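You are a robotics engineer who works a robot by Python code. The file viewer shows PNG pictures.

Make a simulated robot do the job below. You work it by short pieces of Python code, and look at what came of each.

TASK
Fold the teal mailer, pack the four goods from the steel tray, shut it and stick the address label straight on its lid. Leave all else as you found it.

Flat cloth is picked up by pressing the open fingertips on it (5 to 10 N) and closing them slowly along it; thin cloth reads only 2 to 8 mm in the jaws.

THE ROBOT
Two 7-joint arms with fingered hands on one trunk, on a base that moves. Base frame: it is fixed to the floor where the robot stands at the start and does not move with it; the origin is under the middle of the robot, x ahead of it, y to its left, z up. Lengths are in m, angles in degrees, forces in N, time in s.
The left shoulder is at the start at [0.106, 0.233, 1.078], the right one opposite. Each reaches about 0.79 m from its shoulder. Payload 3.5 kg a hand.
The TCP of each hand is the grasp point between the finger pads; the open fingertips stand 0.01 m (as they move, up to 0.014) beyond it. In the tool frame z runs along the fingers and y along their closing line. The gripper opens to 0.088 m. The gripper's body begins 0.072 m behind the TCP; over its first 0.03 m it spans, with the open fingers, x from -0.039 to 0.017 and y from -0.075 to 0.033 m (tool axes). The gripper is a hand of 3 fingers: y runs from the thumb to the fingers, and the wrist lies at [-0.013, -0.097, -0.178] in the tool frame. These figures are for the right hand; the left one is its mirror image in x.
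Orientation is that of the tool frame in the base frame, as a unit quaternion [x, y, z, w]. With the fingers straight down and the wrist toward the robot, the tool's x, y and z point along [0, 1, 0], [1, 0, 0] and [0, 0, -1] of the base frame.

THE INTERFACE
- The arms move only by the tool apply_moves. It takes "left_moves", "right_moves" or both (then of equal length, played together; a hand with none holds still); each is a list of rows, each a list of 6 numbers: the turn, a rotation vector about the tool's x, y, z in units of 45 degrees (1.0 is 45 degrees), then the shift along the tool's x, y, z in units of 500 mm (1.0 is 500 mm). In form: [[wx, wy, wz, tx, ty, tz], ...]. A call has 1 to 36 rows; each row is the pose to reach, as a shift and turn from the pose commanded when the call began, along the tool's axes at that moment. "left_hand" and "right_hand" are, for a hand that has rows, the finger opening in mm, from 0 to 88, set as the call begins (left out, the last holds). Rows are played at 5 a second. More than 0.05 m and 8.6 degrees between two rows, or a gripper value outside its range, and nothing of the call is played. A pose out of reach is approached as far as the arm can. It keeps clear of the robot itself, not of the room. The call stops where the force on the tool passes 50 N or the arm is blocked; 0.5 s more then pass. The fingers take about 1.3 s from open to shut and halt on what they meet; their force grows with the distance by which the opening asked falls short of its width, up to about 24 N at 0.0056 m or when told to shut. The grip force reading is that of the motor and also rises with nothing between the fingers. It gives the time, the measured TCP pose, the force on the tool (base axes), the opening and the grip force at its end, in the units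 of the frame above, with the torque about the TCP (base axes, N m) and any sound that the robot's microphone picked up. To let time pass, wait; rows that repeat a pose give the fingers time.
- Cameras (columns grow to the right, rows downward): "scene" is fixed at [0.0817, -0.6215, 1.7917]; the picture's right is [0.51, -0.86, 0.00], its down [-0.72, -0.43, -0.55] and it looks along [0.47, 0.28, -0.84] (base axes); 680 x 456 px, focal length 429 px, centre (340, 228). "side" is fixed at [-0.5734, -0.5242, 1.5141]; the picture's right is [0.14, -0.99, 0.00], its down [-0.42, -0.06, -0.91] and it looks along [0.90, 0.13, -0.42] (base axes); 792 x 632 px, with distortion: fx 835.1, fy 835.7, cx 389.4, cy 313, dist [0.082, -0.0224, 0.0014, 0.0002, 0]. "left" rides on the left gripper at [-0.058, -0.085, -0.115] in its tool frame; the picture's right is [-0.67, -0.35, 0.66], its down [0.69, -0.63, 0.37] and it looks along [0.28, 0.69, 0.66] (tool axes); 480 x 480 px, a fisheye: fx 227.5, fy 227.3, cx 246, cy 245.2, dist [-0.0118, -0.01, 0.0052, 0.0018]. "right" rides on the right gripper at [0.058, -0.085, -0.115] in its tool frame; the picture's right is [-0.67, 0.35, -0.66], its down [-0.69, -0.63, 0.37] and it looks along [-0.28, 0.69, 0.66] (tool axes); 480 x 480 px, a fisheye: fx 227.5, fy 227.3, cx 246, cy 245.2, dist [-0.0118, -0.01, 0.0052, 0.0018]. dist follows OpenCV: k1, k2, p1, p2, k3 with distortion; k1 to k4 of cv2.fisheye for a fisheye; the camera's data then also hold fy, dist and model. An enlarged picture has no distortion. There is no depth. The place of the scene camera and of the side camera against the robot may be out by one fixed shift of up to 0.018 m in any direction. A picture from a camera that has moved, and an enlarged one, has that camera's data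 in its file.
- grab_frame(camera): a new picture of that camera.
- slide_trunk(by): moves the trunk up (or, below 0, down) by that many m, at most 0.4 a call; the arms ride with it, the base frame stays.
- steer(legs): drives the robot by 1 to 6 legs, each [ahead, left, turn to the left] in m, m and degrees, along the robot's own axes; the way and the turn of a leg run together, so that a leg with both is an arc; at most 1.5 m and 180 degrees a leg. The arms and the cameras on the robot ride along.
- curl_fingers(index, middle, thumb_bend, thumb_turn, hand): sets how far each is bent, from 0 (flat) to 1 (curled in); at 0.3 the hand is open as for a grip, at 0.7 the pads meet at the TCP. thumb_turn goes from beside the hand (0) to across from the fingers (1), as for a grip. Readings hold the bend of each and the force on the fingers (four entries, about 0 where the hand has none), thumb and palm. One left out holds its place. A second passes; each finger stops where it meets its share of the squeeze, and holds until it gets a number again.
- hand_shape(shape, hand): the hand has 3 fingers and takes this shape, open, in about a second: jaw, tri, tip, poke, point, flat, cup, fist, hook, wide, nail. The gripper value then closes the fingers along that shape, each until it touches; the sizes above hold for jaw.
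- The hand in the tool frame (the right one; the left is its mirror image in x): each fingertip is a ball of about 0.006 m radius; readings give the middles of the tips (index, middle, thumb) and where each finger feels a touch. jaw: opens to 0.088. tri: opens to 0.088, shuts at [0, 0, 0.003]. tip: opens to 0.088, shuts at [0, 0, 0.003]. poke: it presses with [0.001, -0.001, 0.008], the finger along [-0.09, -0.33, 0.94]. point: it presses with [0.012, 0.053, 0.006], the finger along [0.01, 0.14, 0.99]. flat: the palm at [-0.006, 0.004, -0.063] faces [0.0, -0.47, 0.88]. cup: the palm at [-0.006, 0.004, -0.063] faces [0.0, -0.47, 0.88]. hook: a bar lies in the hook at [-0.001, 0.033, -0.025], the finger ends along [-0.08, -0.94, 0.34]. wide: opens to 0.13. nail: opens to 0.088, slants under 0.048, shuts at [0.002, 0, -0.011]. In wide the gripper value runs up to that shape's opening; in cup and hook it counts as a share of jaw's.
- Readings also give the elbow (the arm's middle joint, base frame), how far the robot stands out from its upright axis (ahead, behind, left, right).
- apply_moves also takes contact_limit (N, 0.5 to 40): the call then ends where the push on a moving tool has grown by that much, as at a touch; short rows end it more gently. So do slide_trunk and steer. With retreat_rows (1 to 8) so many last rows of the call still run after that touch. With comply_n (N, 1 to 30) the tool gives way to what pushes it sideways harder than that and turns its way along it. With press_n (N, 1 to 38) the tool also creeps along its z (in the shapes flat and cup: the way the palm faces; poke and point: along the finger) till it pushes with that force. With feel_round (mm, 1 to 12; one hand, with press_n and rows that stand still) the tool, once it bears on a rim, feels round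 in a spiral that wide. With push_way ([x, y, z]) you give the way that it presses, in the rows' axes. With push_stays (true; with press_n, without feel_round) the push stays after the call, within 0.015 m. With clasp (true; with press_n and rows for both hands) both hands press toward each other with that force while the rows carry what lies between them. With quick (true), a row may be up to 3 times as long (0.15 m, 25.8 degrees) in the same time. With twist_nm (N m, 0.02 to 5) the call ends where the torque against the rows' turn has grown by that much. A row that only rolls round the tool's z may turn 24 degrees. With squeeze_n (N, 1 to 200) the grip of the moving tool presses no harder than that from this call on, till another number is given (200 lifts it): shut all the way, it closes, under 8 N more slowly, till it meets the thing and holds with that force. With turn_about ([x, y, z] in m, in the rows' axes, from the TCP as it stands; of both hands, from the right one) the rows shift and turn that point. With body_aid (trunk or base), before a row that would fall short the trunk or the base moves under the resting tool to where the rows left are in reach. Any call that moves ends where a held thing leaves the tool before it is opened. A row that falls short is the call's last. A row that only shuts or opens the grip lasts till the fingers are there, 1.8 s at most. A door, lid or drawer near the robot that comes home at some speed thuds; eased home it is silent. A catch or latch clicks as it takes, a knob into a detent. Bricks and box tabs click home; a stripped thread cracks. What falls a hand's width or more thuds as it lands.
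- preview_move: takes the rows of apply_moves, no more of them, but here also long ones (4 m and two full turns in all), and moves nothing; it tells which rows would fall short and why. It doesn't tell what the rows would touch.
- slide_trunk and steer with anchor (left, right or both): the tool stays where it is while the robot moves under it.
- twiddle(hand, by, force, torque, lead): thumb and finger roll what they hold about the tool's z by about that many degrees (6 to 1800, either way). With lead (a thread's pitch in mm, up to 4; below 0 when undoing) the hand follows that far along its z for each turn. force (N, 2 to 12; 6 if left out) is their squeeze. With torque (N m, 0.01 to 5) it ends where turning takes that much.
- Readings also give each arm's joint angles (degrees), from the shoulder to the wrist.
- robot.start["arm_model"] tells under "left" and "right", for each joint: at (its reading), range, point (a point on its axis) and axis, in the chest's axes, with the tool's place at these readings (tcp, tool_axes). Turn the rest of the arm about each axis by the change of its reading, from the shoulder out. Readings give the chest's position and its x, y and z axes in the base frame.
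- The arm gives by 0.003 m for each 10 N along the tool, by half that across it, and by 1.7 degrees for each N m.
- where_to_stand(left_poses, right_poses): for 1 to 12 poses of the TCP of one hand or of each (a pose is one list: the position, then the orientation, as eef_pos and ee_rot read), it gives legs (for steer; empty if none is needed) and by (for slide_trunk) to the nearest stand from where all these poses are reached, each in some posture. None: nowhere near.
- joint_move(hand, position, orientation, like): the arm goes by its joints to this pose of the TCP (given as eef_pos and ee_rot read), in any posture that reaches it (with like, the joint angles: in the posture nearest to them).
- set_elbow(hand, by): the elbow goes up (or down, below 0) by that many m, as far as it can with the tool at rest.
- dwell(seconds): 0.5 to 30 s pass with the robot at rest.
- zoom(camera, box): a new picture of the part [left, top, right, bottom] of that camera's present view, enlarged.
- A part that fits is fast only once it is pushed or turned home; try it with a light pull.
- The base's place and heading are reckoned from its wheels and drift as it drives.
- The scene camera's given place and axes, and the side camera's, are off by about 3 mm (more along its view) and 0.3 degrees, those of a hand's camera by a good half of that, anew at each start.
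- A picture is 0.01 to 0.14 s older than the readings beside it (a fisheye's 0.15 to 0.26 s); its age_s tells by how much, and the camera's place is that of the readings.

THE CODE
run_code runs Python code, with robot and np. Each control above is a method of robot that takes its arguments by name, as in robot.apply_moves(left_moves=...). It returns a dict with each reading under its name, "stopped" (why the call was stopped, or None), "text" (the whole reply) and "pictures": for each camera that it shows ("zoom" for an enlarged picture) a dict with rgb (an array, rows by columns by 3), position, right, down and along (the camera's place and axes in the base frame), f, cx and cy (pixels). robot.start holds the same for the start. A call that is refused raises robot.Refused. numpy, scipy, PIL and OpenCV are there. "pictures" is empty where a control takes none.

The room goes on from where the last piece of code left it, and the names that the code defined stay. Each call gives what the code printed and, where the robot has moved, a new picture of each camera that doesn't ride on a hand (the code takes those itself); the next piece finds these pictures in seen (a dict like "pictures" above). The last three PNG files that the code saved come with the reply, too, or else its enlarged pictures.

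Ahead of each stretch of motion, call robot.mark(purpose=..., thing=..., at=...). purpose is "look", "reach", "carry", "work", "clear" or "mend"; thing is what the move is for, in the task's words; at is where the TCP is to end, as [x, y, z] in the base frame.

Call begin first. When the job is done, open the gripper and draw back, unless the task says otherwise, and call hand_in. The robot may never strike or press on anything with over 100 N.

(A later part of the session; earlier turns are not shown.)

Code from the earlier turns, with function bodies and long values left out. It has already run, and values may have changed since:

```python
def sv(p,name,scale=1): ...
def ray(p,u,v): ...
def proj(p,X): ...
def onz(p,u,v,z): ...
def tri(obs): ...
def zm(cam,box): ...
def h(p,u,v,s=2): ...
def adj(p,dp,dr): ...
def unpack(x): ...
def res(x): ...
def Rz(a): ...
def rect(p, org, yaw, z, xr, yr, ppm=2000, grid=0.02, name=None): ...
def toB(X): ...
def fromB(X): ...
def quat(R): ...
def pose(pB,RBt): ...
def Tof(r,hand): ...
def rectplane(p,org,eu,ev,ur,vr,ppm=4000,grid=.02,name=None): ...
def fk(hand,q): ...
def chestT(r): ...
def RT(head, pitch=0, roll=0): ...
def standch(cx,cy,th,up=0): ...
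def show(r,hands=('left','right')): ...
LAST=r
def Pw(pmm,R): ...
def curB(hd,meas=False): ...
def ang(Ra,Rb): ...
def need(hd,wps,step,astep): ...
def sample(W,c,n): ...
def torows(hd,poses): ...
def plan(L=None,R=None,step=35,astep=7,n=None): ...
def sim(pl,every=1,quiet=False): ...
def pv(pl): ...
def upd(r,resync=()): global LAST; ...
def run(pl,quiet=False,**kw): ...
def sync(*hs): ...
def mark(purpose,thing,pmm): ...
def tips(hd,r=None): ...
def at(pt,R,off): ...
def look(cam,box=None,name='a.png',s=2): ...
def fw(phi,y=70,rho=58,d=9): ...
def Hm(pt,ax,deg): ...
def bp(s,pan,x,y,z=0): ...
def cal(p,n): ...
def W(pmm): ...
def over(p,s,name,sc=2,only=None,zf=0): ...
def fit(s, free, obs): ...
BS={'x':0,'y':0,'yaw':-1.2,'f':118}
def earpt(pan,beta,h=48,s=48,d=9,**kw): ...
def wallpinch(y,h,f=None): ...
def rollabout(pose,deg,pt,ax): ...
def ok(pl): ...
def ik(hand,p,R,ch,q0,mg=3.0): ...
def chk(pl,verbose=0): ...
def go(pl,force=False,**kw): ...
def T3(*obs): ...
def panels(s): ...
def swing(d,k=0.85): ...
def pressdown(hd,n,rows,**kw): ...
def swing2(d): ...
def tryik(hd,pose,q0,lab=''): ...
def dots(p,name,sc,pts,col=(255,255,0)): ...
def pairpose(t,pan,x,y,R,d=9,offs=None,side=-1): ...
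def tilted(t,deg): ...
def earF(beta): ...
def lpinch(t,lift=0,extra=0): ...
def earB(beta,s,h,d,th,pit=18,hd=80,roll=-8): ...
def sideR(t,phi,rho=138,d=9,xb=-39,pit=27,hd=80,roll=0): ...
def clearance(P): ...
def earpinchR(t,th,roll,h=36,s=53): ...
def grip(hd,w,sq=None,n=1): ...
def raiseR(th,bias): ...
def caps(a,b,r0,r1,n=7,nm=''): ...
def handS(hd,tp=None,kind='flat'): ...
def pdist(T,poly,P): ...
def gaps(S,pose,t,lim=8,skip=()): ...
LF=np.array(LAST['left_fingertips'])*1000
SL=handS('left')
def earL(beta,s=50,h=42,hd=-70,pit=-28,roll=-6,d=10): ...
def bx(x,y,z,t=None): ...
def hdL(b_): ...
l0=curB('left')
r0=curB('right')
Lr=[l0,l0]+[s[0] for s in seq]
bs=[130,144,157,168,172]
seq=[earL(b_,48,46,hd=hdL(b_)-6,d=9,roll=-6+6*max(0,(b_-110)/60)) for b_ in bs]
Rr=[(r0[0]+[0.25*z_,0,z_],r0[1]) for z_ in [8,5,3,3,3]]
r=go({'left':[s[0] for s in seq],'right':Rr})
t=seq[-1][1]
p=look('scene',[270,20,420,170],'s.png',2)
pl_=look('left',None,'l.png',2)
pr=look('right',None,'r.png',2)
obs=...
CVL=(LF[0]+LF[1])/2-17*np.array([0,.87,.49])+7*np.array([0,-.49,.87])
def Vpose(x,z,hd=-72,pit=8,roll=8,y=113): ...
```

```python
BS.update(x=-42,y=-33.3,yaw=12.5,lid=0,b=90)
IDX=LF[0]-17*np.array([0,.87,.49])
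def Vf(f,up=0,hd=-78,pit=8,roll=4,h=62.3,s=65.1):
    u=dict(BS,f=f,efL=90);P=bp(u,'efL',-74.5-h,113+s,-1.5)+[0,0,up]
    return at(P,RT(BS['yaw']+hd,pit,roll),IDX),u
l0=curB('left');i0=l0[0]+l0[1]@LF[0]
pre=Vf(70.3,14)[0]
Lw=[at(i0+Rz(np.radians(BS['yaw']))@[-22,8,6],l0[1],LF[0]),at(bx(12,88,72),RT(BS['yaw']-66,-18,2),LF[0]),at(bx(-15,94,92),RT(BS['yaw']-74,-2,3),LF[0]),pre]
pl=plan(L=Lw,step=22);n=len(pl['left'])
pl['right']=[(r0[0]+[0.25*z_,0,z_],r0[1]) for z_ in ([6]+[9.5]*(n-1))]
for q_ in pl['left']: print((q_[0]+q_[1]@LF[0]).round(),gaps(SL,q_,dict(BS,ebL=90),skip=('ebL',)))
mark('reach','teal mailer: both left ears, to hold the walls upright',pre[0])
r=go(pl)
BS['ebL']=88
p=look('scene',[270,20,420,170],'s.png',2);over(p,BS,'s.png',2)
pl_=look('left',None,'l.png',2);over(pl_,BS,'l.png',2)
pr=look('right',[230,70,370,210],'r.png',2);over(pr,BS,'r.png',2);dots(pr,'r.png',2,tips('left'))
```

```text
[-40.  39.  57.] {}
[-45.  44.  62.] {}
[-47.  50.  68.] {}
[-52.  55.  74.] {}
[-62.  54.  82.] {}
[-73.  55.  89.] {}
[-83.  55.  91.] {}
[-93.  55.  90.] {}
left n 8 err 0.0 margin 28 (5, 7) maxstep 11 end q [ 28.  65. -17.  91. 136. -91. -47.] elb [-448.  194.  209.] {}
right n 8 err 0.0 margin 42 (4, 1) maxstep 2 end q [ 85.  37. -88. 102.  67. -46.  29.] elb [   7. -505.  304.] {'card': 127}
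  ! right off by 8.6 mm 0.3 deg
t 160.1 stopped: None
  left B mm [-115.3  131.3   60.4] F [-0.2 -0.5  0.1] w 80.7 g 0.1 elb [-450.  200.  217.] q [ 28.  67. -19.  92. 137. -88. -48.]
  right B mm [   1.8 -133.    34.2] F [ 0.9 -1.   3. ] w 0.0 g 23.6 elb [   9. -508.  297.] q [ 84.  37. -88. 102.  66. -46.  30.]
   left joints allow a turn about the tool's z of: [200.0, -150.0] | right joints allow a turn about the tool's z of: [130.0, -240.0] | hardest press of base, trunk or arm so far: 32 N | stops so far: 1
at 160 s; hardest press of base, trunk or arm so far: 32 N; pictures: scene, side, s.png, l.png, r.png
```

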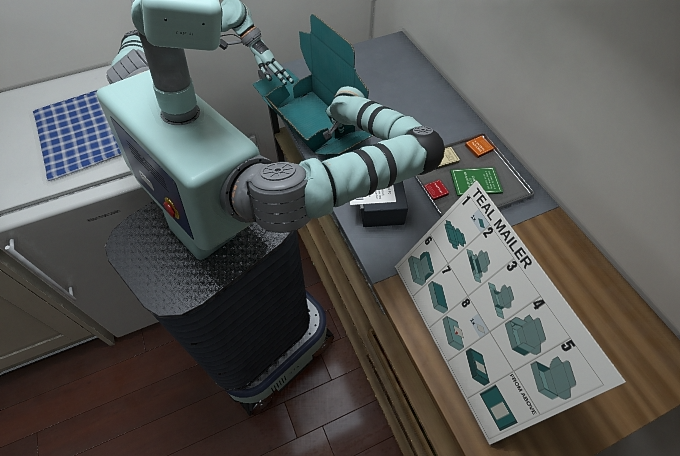

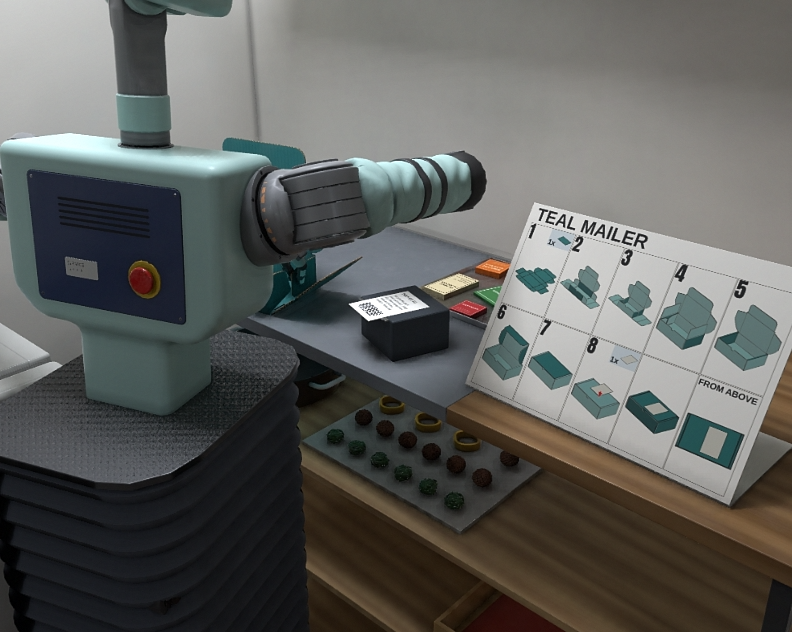

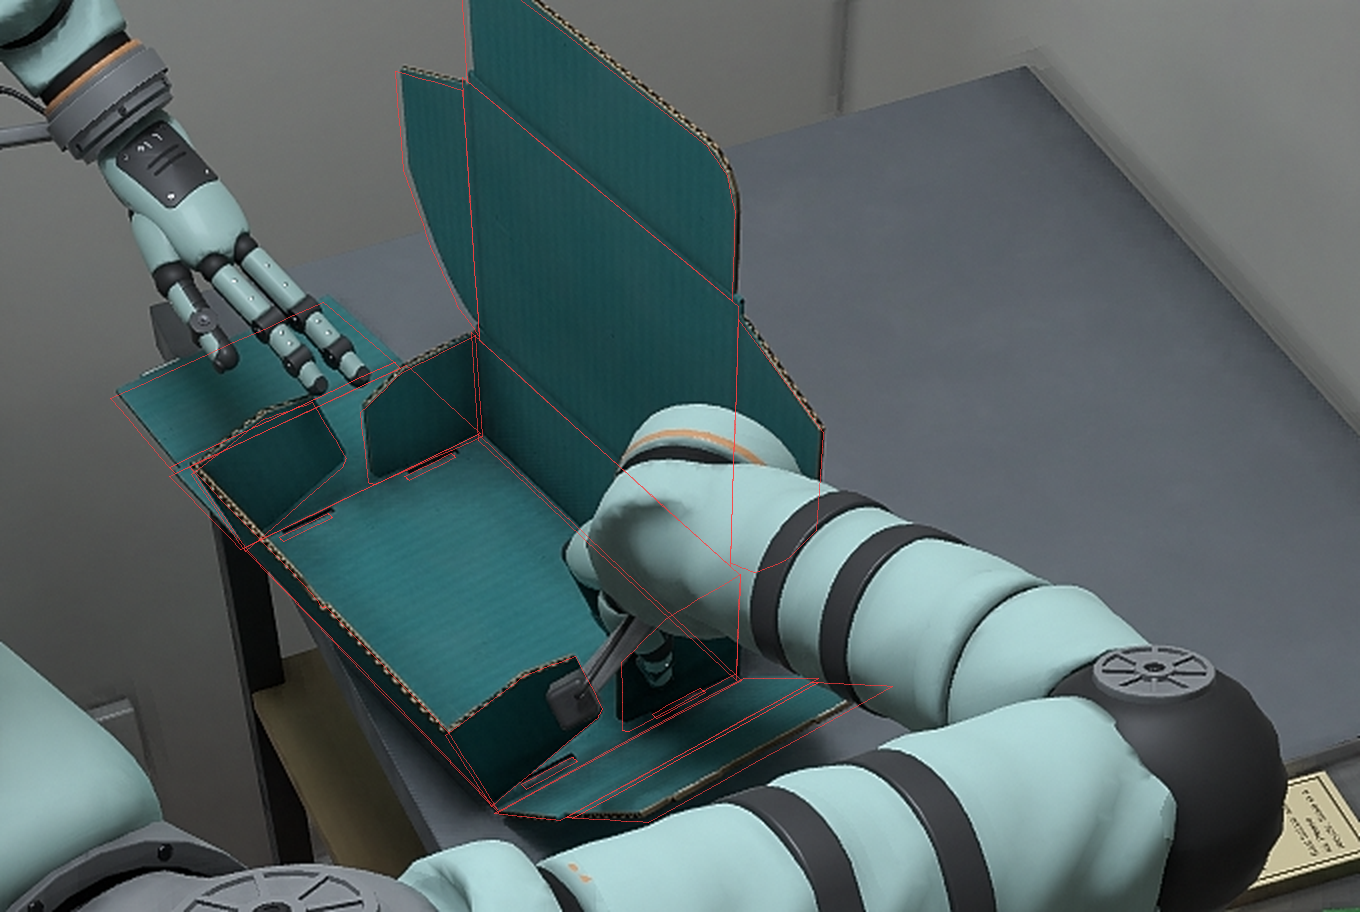

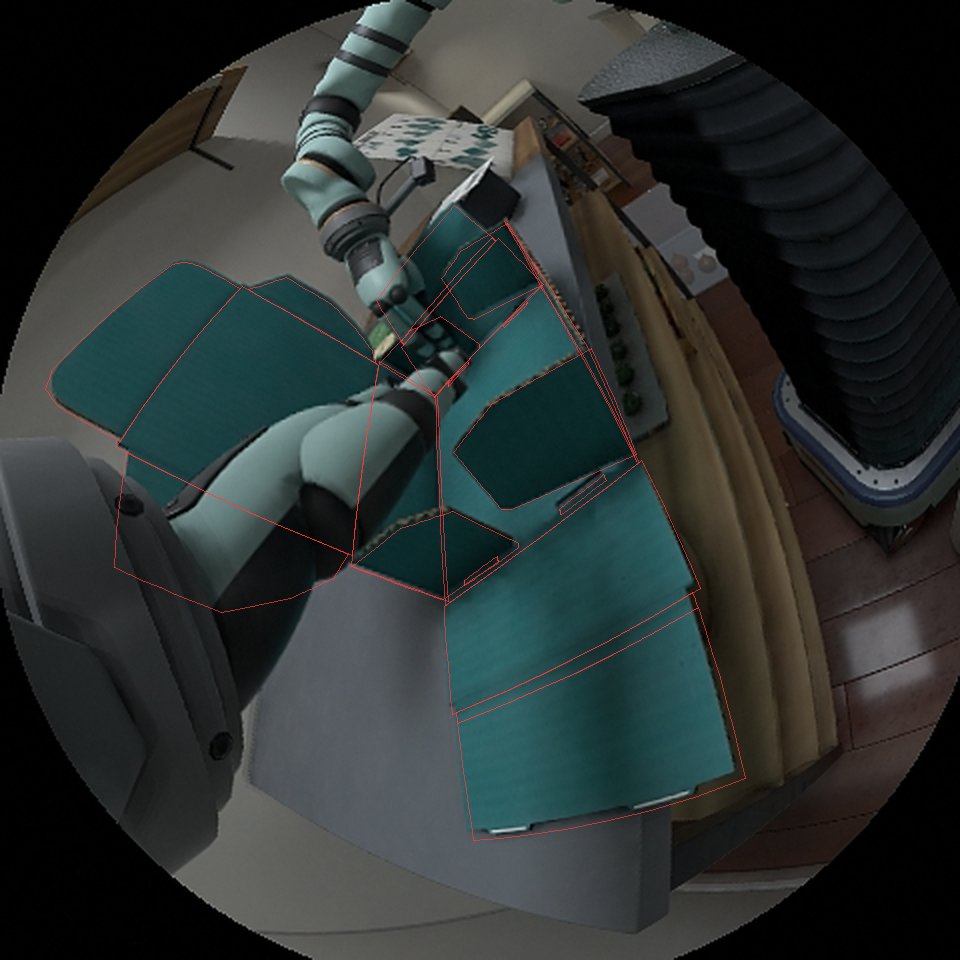

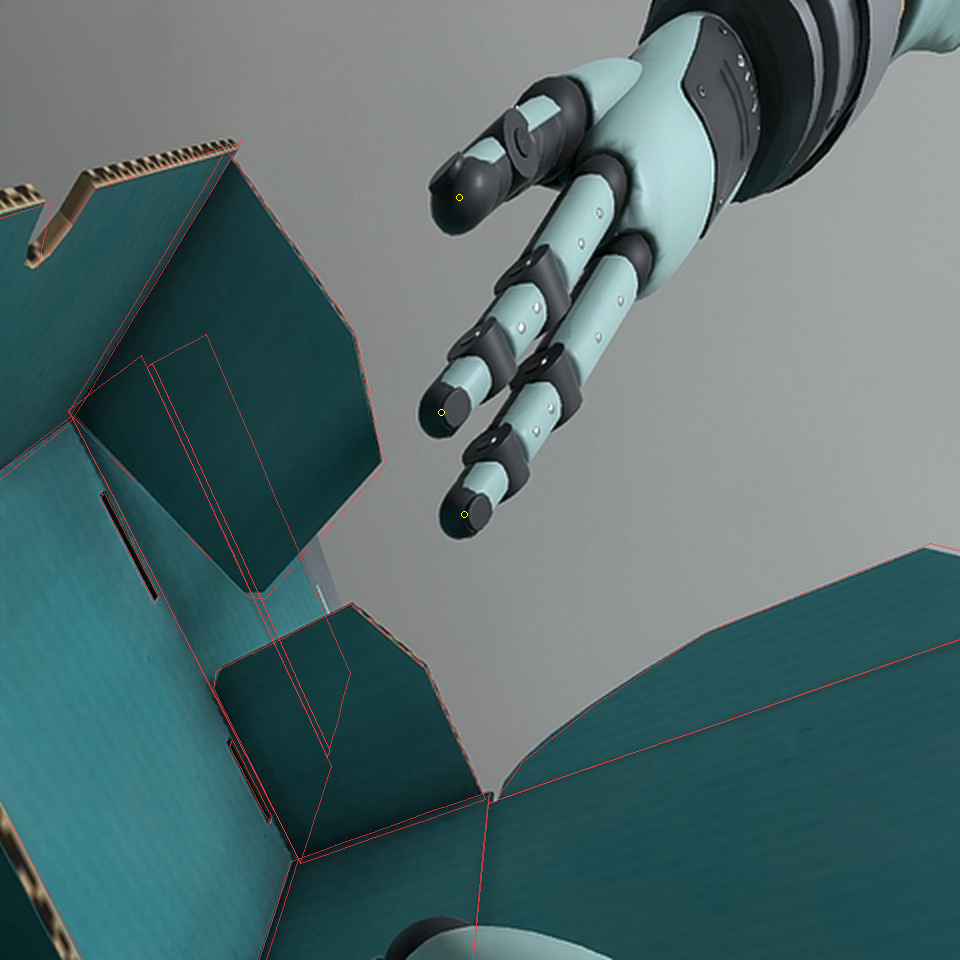

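```python
IDX=LF[0]-14*np.array([0,.87,.49])
rows=[Vf(70.3,5)[0]]+[Vf(f_)[0] for f_ in [73,78,83,87,90.5]]
for q_ in rows: print((q_[0]+q_[1]@IDX).round(1))
mark('work','teal mailer: hold both walls upright by the left ears',rows[-1][0])
r=go({'left':rows});print(r['left_finger forces'],r.get('left_touch'))
t=dict(BS,f=89)
p=look('scene',[270,20,420,170],'s.png',2);over(p,t,'s.png',2)
pl_=look('left',[160,140,340,320],'l.png',1.5);over(pl_,t,'l.png',1.5)
pr=look('right',[230,70,370,210],'r.png',2);over(pr,t,'r.png',2);dots(pr,'r.png',2,tips('left'))
```

```text
[-99.9  69.6  87.1]
[-96.2  70.4  80.1]
[-89.7  71.9  76. ]
[-83.5  73.2  71.3]
[-78.9  74.3  67.1]
[-75.1  75.1  63.2]
left n 6 err 0.0 margin 28 (5, 0) maxstep 2 end q [ 32.  61. -22.  82. 134. -90. -52.] elb [-422.  188.  198.] {}
t 161.7 stopped: None
  left B mm [-91.  138.1  27.5] F [ 1.   0.8 -0.5] w 80.7 g 0.1 elb [-424.  181.  200.] q [ 32.  61. -22.  83. 134. -90. -52.]
   left joints allow a turn about the tool's z of: [190.0, -160.0] | hardest press of base, trunk or arm so far: 32 N | stops so far: 1
[0.0, 0.1, 0.0, 0.0, 0.0, 0.1] None
at 162 s; hardest press of base, trunk or arm so far: 32 N; pictures: scene, side, s.png, l.png, r.png
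```

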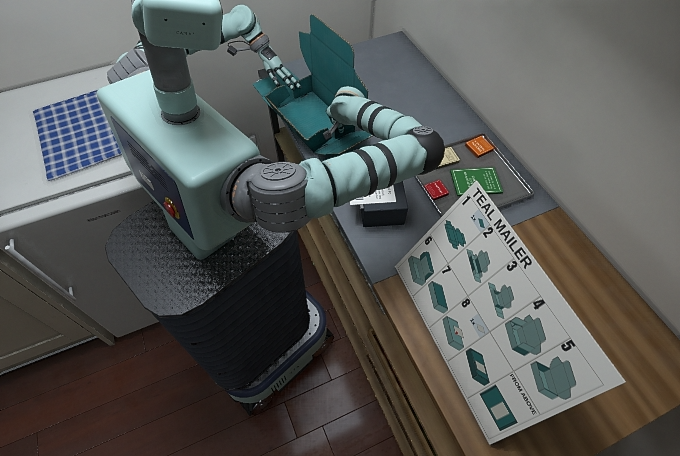

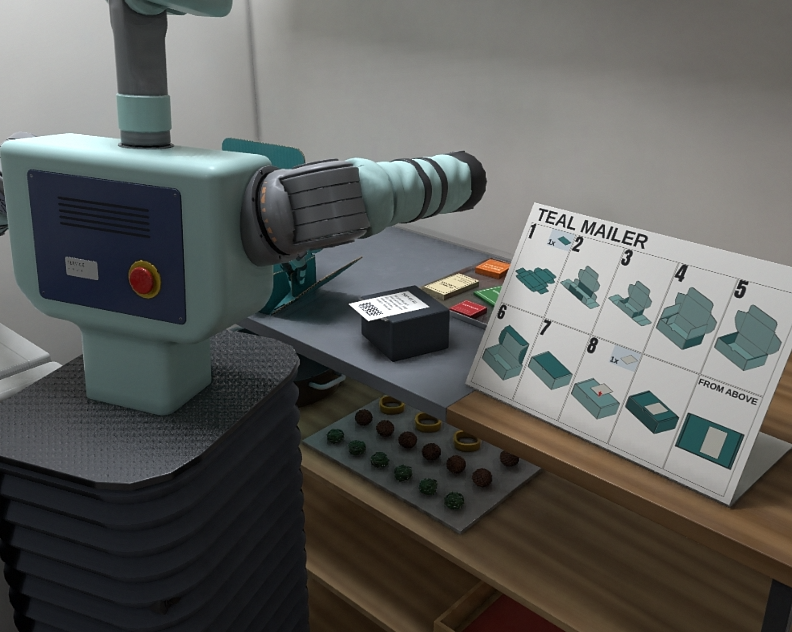

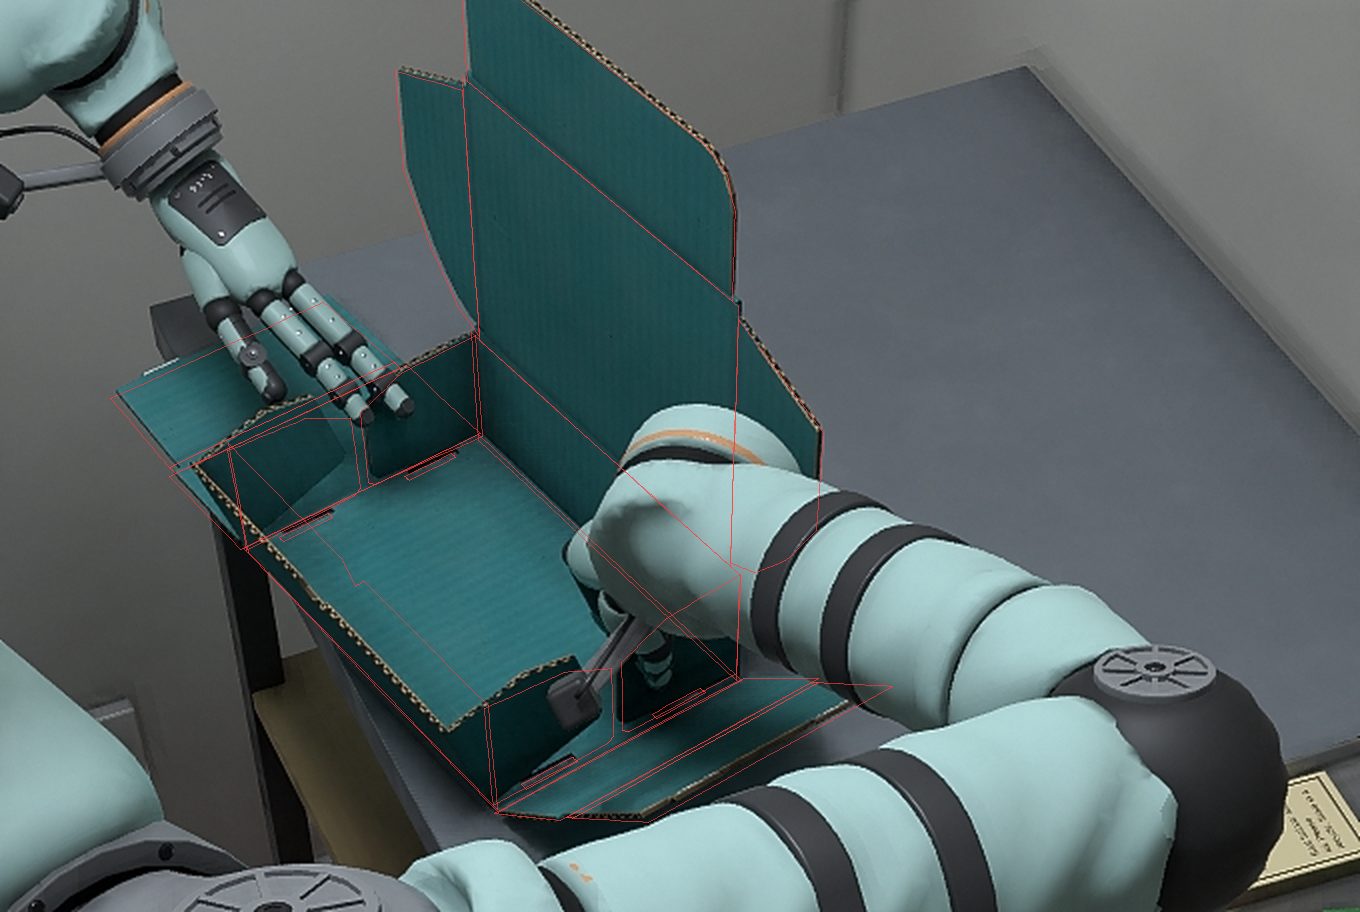

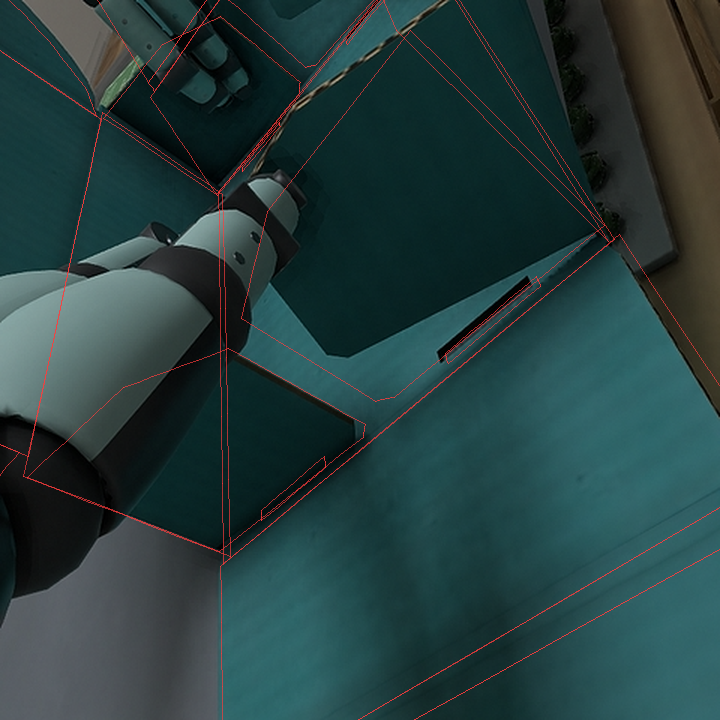

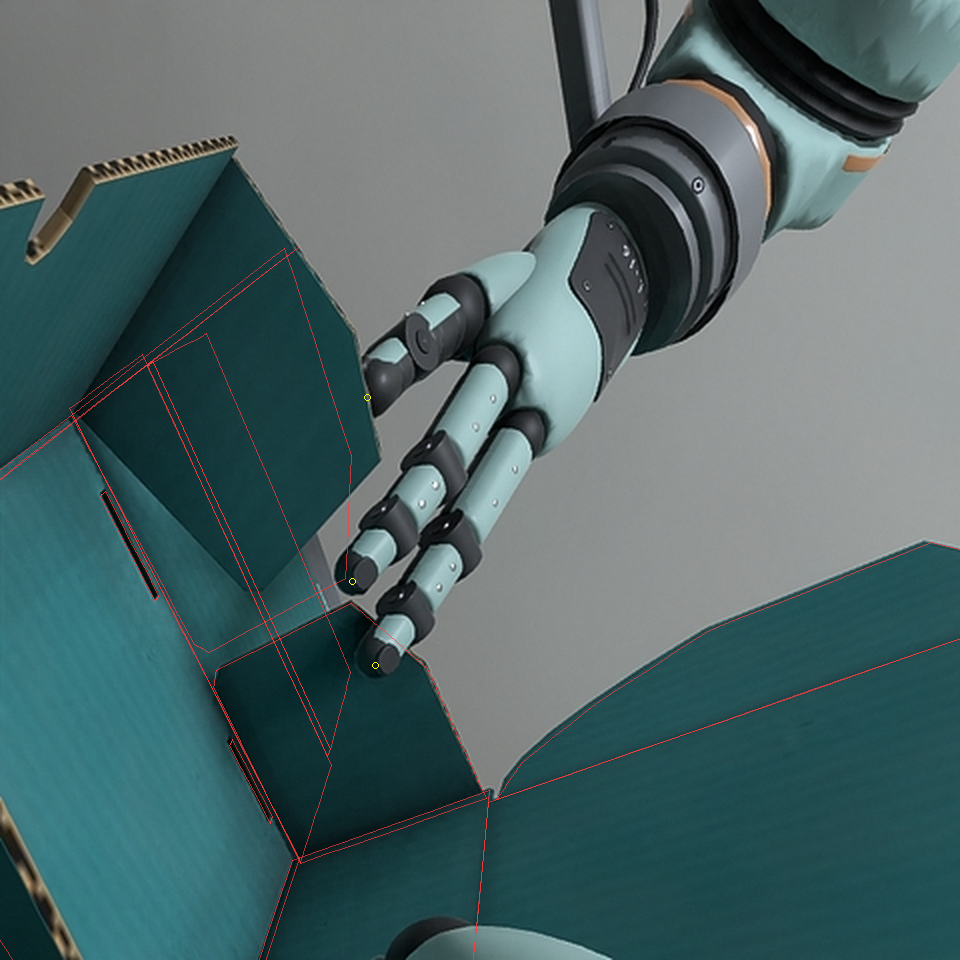

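```python
sync('left')
p_,R_=curB('left')
tk=T3((p,2,253,353),(pr,2,423,340));print(tk,R_.T@(tk[0]-p_))
mk=T3((p,2,380,380),(pr,2,405,610));print(mk,R_.T@(mk[0]-p_))
ik_=T3((p,2,345,393),(pr,2,385,522));print(ik_,R_.T@(ik_[0]-p_))
mp=T3((p,2,350,347),(pr,2,450,540));print(mp,R_.T@(mp[0]-p_))
def tob(P,t=None):
    t=t or BS;return Rz(np.radians(-t['yaw']))@(np.array(P,float)-[t['x'],t['y'],0])
THP=LF[2]-11*np.array([-.2,.87,.45])
def Wf(f,up=0,hd=-58,pit=12,roll=10,h=70.8,s=38):
    u=dict(BS,f=f,efL=90);P=bp(u,'efL',-74.5-h,113+s,-1.5)+[0,0,up]
    return at(P,RT(BS['yaw']+hd,pit,roll),THP),u
def cross(q_,i):
    a=tob(q_[0]+q_[1]@LF[i]);d=tob(q_[0]+q_[1]@(LF[i]-np.array([0,.87,.49])))-a
    k=(113-a[1])/d[1];return (a+k*d).round(1),round(k)
for kw in [dict(roll=4),dict(roll=10),dict(roll=14),dict(roll=8,hd=-64),dict(roll=8,hd=-64,s=41)]:
    q_,u=Wf(91,**kw);u.update(b=91);print(kw,cross(q_,0),cross(q_,1),gaps(SL,q_,u));tryik('left',q_,LAST['left_joint angles'])
```

```text
(array([-111.3,  100.5,   87. ]), [0.0022, 0.0022]) [-30.3912  33.7794 -57.4448]
(array([-53.3,  80.7,  66.1]), [0.0026, 0.0026]) [ 12.3359  72.5751 -28.0828]
(array([-75.4,  72.5,  70.4]), [0.0033, 0.0033]) [-10.8327  71.4697 -34.0938]
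(array([-63.8,  92.9,  80.7]), [0.0029, 0.0029]) [  8.9358  59.2883 -44.9395]
{'roll': 4} (array([ -1.6, 113. ,  69.8]), 34) (array([ 20.4, 113. ,  62.4]), 27) {'efL:thumb': -1, 'ebL:middle': -2}
 err 0 0 [ 21.  61. -17.  96. 117. -67. -39.] elb [-468.  184.  184.] wr [-182.  210.  179.] d 435 {}
{'roll': 10} (array([ -1. , 113. ,  72.5]), 33) (array([ 22.1, 113. ,  66.7]), 25) {'efL:thumb': -1, 'ebL:middle': 0}
 err 0 0 [ 17.  59. -12. 100. 110. -64. -39.] elb [-479.  178.  173.] wr [-193.  200.  183.] d 420 {}
{'roll': 14} (array([ -0.8, 113. ,  74.3]), 33) (array([ 23.1, 113. ,  69.7]), 24) {'efL:thumb': -1, 'ebL:middle': 1}
 err 0 0 [ 15.  59. -11. 103. 105. -62. -39.] elb [-486.  174.  168.] wr [-200.  193.  184.] d 411 {}
{'roll': 8, 'hd': -64} (array([ -3.4, 113. ,  72.9]), 38) (array([ 17.8, 113. ,  67.3]), 33) {'efL:thumb': -1, 'ebL:middle': 2}
 err 0 0 [ 22.  60. -16.  95. 119. -70. -45.] elb [-460.  182.  180.] wr [-174.  212.  182.] d 440 {}
{'roll': 8, 'hd': -64, 's': 41} (array([ -0.4, 113. ,  72.8]), 38) (array([ 20.8, 113. ,  67.3]), 33) {'efL:thumb': -1, 'ebL:middle': 1}
 err 0 0 [ 23.  60. -17.  94. 119. -70. -45.] elb [-457.  181.  179.] wr [-171.  212.  182.] d 442 {}
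at 162 s; hardest press of base, trunk or arm so far: 32 N; pictures: none, as the robot has not moved
```

```python
PL={0:[LF[0],np.array([-9.5,69,-29.6]),np.array([-9,52,-42.]),np.array([-8,22,-57.])],1:[LF[1],np.array([9,71.5,-24.5]),np.array([9,55,-39.5]),np.array([10,24,-56.])],2:[LF[2],np.array([-33,31,-52.]),np.array([-25,5,-68.]),np.array([-12,-35,-80.])]}
SL=[s for s in SL if s[2] not in('index','middle','thumb')]
for i,nm in enumerate(('index','middle','thumb')):
    for a,b_,r0_,r1_ in zip(PL[i],PL[i][1:],(6,6.5,7.5),(6.5,7.5,9 if i<2 else 13)): SL+=caps(a,b_,r0_,r1_,6,nm)
THP=LF[2]+(PL[2][1]-LF[2])*0.45
def cross(q_,i):
    A=np.array([tob(q_[0]+q_[1]@v) for v in PL[i]]);return np.array([np.interp(113,A[:,1],A[:,k]) for k in range(3)]).round(1),round(113-A[0,1])
for kw in [dict(roll=4,pit=22),dict(roll=0,pit=22),dict(roll=0,pit=22,hd=-52),dict(roll=4,pit=24,hd=-50),dict(roll=-4,pit=22,hd=-62)]:
    q_,u=Wf(91,**kw);u.update(b=91);print(kw,cross(q_,0),cross(q_,1),cross(q_,2),gaps(SL,q_,u));tryik('left',q_,LAST['left_joint angles'])
print(gaps(SL,curB('left'),dict(BS,f=90)))
```

```text
{'roll': 4, 'pit': 22} (array([ -2.4, 113. ,  75.6]), 26) (array([ 19.6, 113. ,  72. ]), 21) (array([-35.3, 113. ,  71.6]), 8) {'efL:thumb': -1, 'ebL:middle': 2}
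 err 0 0 [ 16.  56. -12.  93. 125. -65. -51.] elb [-478.  169.  158.] wr [-196.  223.  148.] d 447 {}
{'roll': 0, 'pit': 22} (array([ -2.7, 113. ,  74. ]), 27) (array([ 18.6, 113. ,  69.6]), 23) (array([-35.3, 113. ,  71.6]), 8) {'efL:thumb': -1, 'ebL:middle': 1}
 err 0 0 [ 18.  56. -13.  90. 129. -69. -49.] elb [-469.  170.  160.] wr [-188.  229.  145.] d 456 {}
{'roll': 0, 'pit': 22, 'hd': -52} (array([ -0.4, 113. ,  72.9]), 22) (array([ 22.7, 113. ,  67. ]), 16) (array([-35.3, 113. ,  71.6]), 8) {'efL:thumb': -1, 'ebL:middle': -3}
 err 0 0 [ 15.  57. -12.  95. 123. -61. -46.] elb [-487.  169.  160.] wr [-204.  219.  145.] d 441 {}
{'roll': 4, 'pit': 24, 'hd': -50} (array([  1.2, 113. ,  74.8]), 19) (array([ 26.1, 113. ,  69.4]), 11) (array([-35.3, 113. ,  71.6]), 8) {'efL:thumb': -1, 'ebL:middle': -2}
 err 0 0 [ 11.  56. -10.  98. 118. -55. -47.] elb [-502.  163.  153.] wr [-218.  210.  142.] d 429 {'fridge': 128}
{'roll': -4, 'pit': 22, 'hd': -62} (array([ -4.2, 113. ,  73. ]), 32) (array([ 15.7, 113. ,  68.8]), 30) (array([-35.3, 113. ,  71.6]), 8) {'efL:thumb': -1, 'ebL:middle': 1}
 err 0 0 [ 23.  56. -17.  84. 136. -77. -50.] elb [-447.  172.  164.] wr [-169.  239.  141.] d 476 {}
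{'efL:index': 1, 'ebL:middle': -2}
at 162 s; hardest press of base, trunk or arm so far: 32 N; pictures: none, as the robot has not moved
```

```python
KW=dict(hd=-57,pit=21,roll=-2)
l0=curB('left');pre=Wf(70.3,9,**KW)[0]
pl=plan(L=[(l0[0]+[-3,3,16],l0[1]),(pre[0]+[8,4,4],pre[1]),pre],step=18,astep=7)
for q_ in pl['left']: print(tob(q_[0]+q_[1]@THP).round(),gaps(SL,q_,BS))
rows=[Wf(70.3,0,h=70,**KW)[0]]+[Wf(f_,h=69.5,**KW)[0] for f_ in [75,80,85,89]]
pl['left']+=rows
mark('mend','teal mailer: hold both walls upright by the left ears',rows[-1][0])
r=go(pl);print(r['left_finger forces'],r.get('left_touch'))
t=dict(BS,f=89)
p=look('scene',[270,20,420,170],'s.png',2);over(p,t,'s.png',2)
pl_=look('left',[160,140,340,320],'l.png',1.5);over(pl_,t,'l.png',1.5)
pr=look('right',[230,70,370,210],'r.png',2);over(pr,t,'r.png',2);dots(pr,'r.png',2,tips('left'))
```

```text
[-45. 142.  90.] {'ebL:middle': 8}
[-48. 133.  91.] {}
[-50. 126.  93.] {'efL:thumb': 6}
[-53. 118.  94.] {'efL:thumb': 6}
[-63. 113.  90.] {'efL:thumb': 6}
left n 10 err 0.0 margin 28 (5, 0) maxstep 7 end q [ 18.  58. -14.  91. 130. -69. -47.] elb [-470.  172.  164.] {}
t 164.2 stopped: None
  left B mm [-91.6 106.7  16.8] F [-0.1 -1.1  0.1] w 80.7 g 0.1 elb [-472.  173.  166.] q [ 18.  58. -14.  91. 130. -69. -47.]
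   left joints allow a turn about the tool's z of: [200.0, -40.0] | hardest press of base, trunk or arm so far: 32 N | stops so far: 1
[0.1, 0.0, 0.1, 0.0, 0.5, 0.0] [None, None, [-0.0307, 0.0382, -0.0379]]
at 164 s; hardest press of base, trunk or arm so far: 32 N; pictures: scene, side, s.png, l.png, r.png
```

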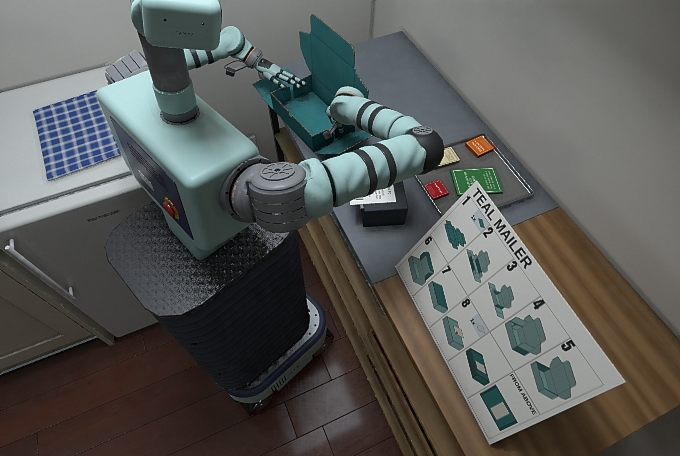

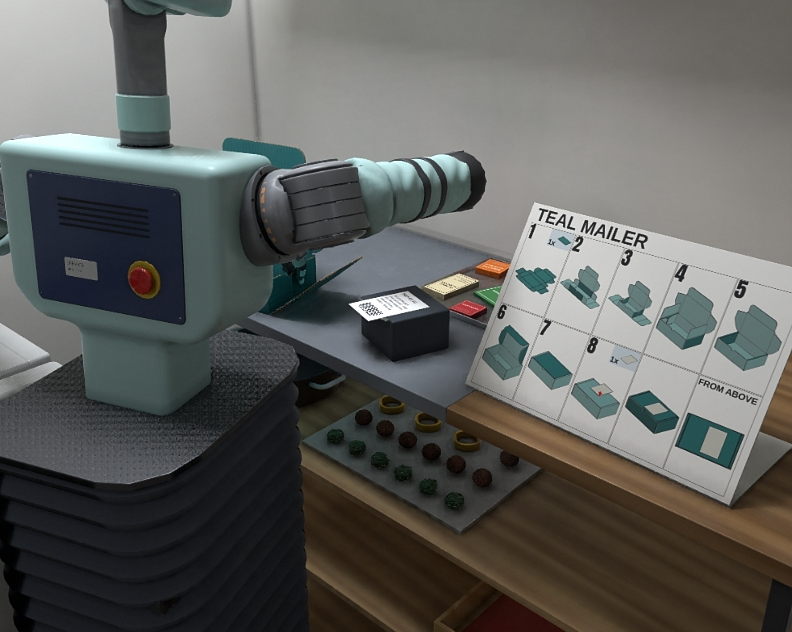

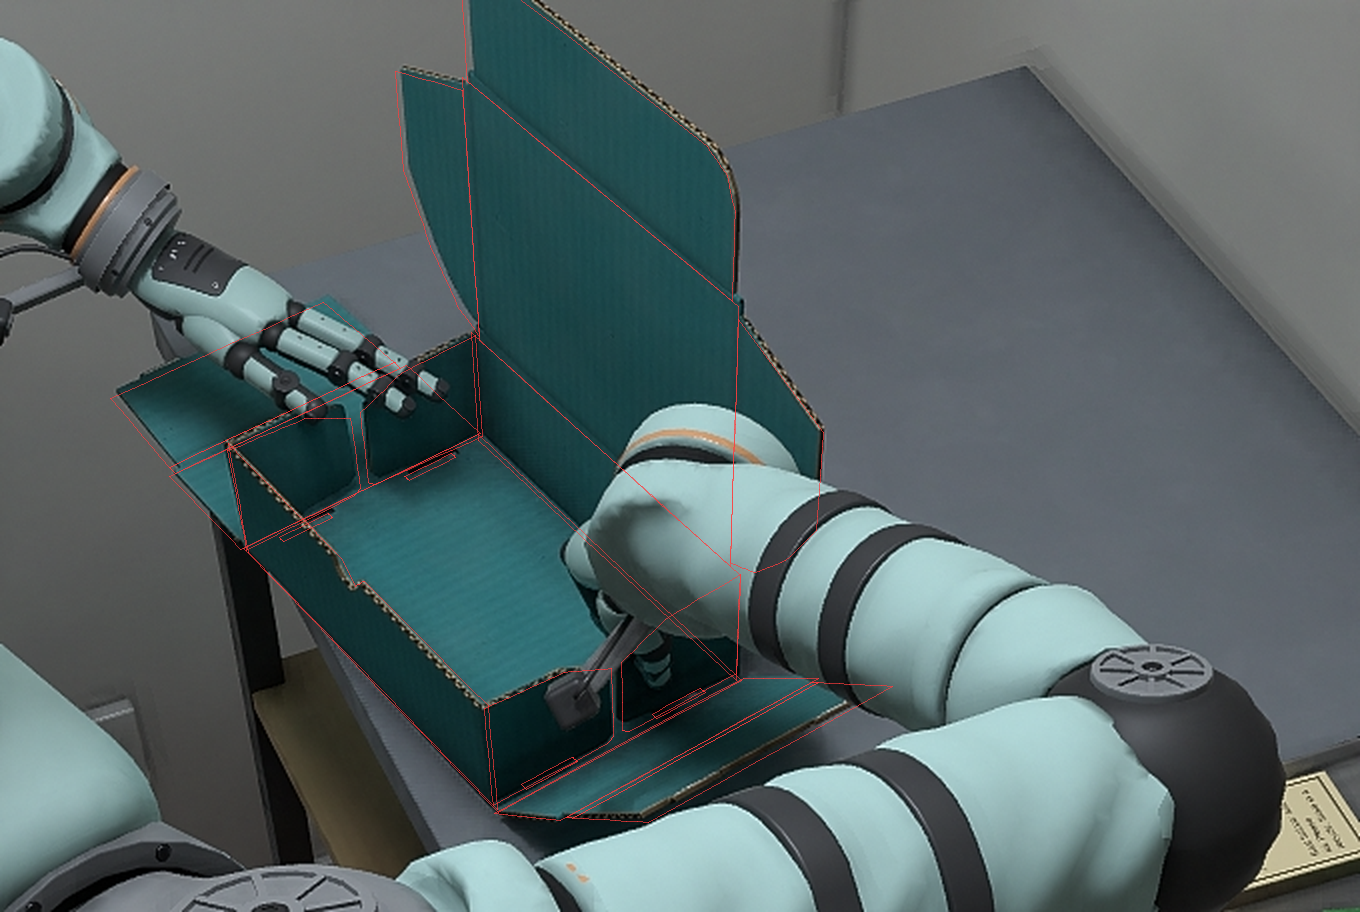

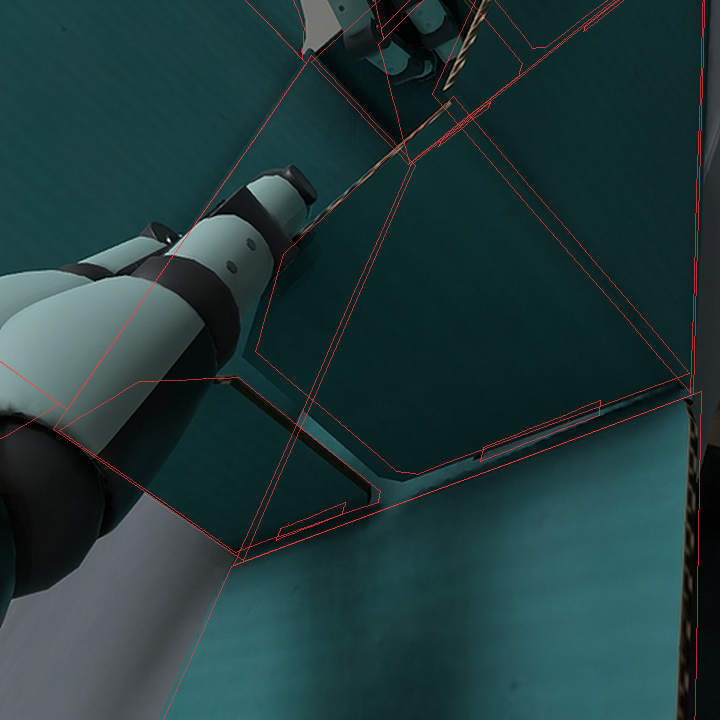

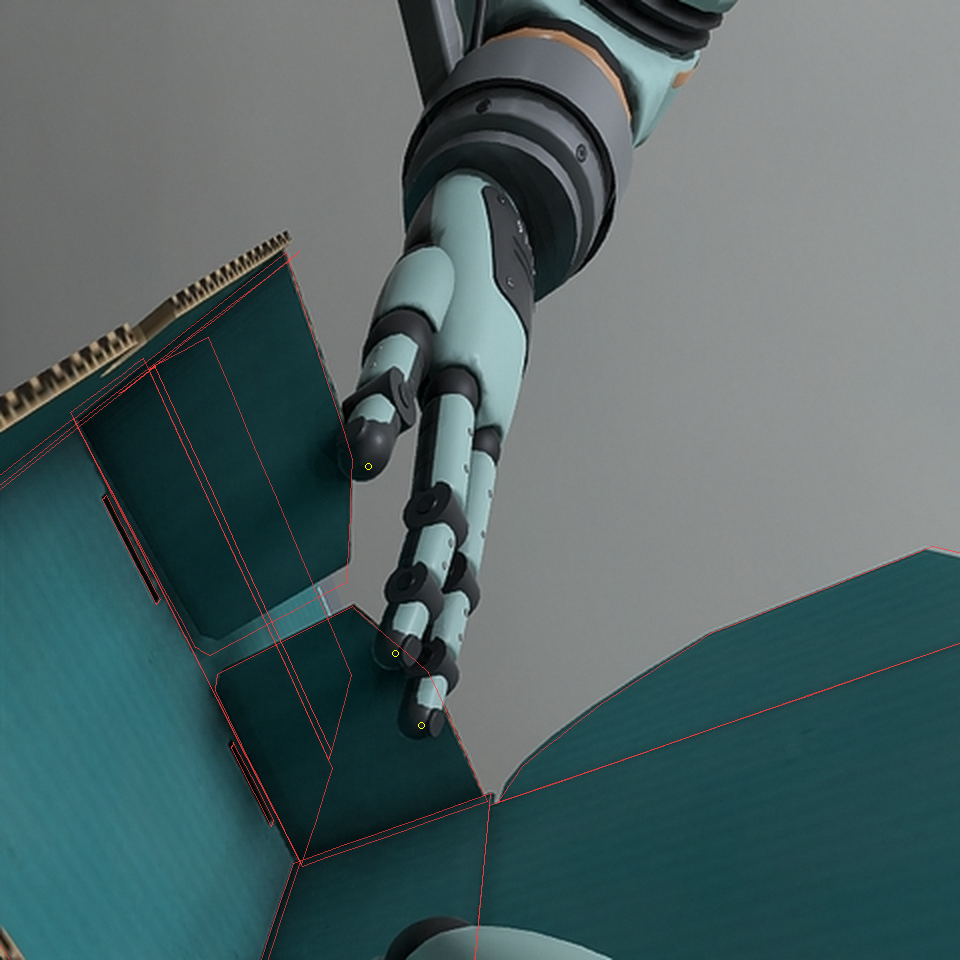

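```python
l0=curB('left');Rb=Rz(np.radians(BS['yaw']))
r=pressdown('left',12,[(l0[0]+Rb@[1,-1.5,-1.5],l0[1])]+[(l0[0]+Rb@[1.5,-2.5,-2.5],l0[1])]*4)
print(r['left_finger forces'],r.get('left_touch'));show(r,('right',))
t=dict(BS,f=91,b=91)
p=look('scene',[270,20,420,170],'s.png',2);over(p,t,'s.png',2)
pl_=look('left',[160,140,340,320],'l.png',1.5);over(pl_,t,'l.png',1.5)
pr=look('right',[230,70,370,210],'r.png',2);over(pr,t,'r.png',2);dots(pr,'r.png',2,tips('left'))
```

```text
t 165.7 stopped: None
  left B mm [-89.1 104.7   9.3] F [ 1.5  2.2 11.1] w 80.7 g 0.1 elb [-470.  168.  159.] q [ 18.  57. -14.  90. 130. -69. -48.]
   left joints allow a turn about the tool's z of: [200.0, -40.0] | hardest press of base, trunk or arm so far: 32 N | stops so far: 1
[0.0, 0.1, 0.1, 0.1, 10.9, 0.1] [None, None, [-0.0294, 0.0365, -0.042]]
t 165.7 stopped: None
  right B mm [   1.6 -133.3   34.2] F [0.4 0.1 3.6] w 0.0 g 23.8 elb [  11. -506.  298.] q [ 84.  37. -88. 102.  66. -46.  30.]
   left joints allow a turn about the tool's z of: [200.0, -40.0] | hardest press of base, trunk or arm so far: 32 N | stops so far: 1
at 166 s; hardest press of base, trunk or arm so far: 32 N; pictures: scene, side, s.png, l.png, r.png
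```

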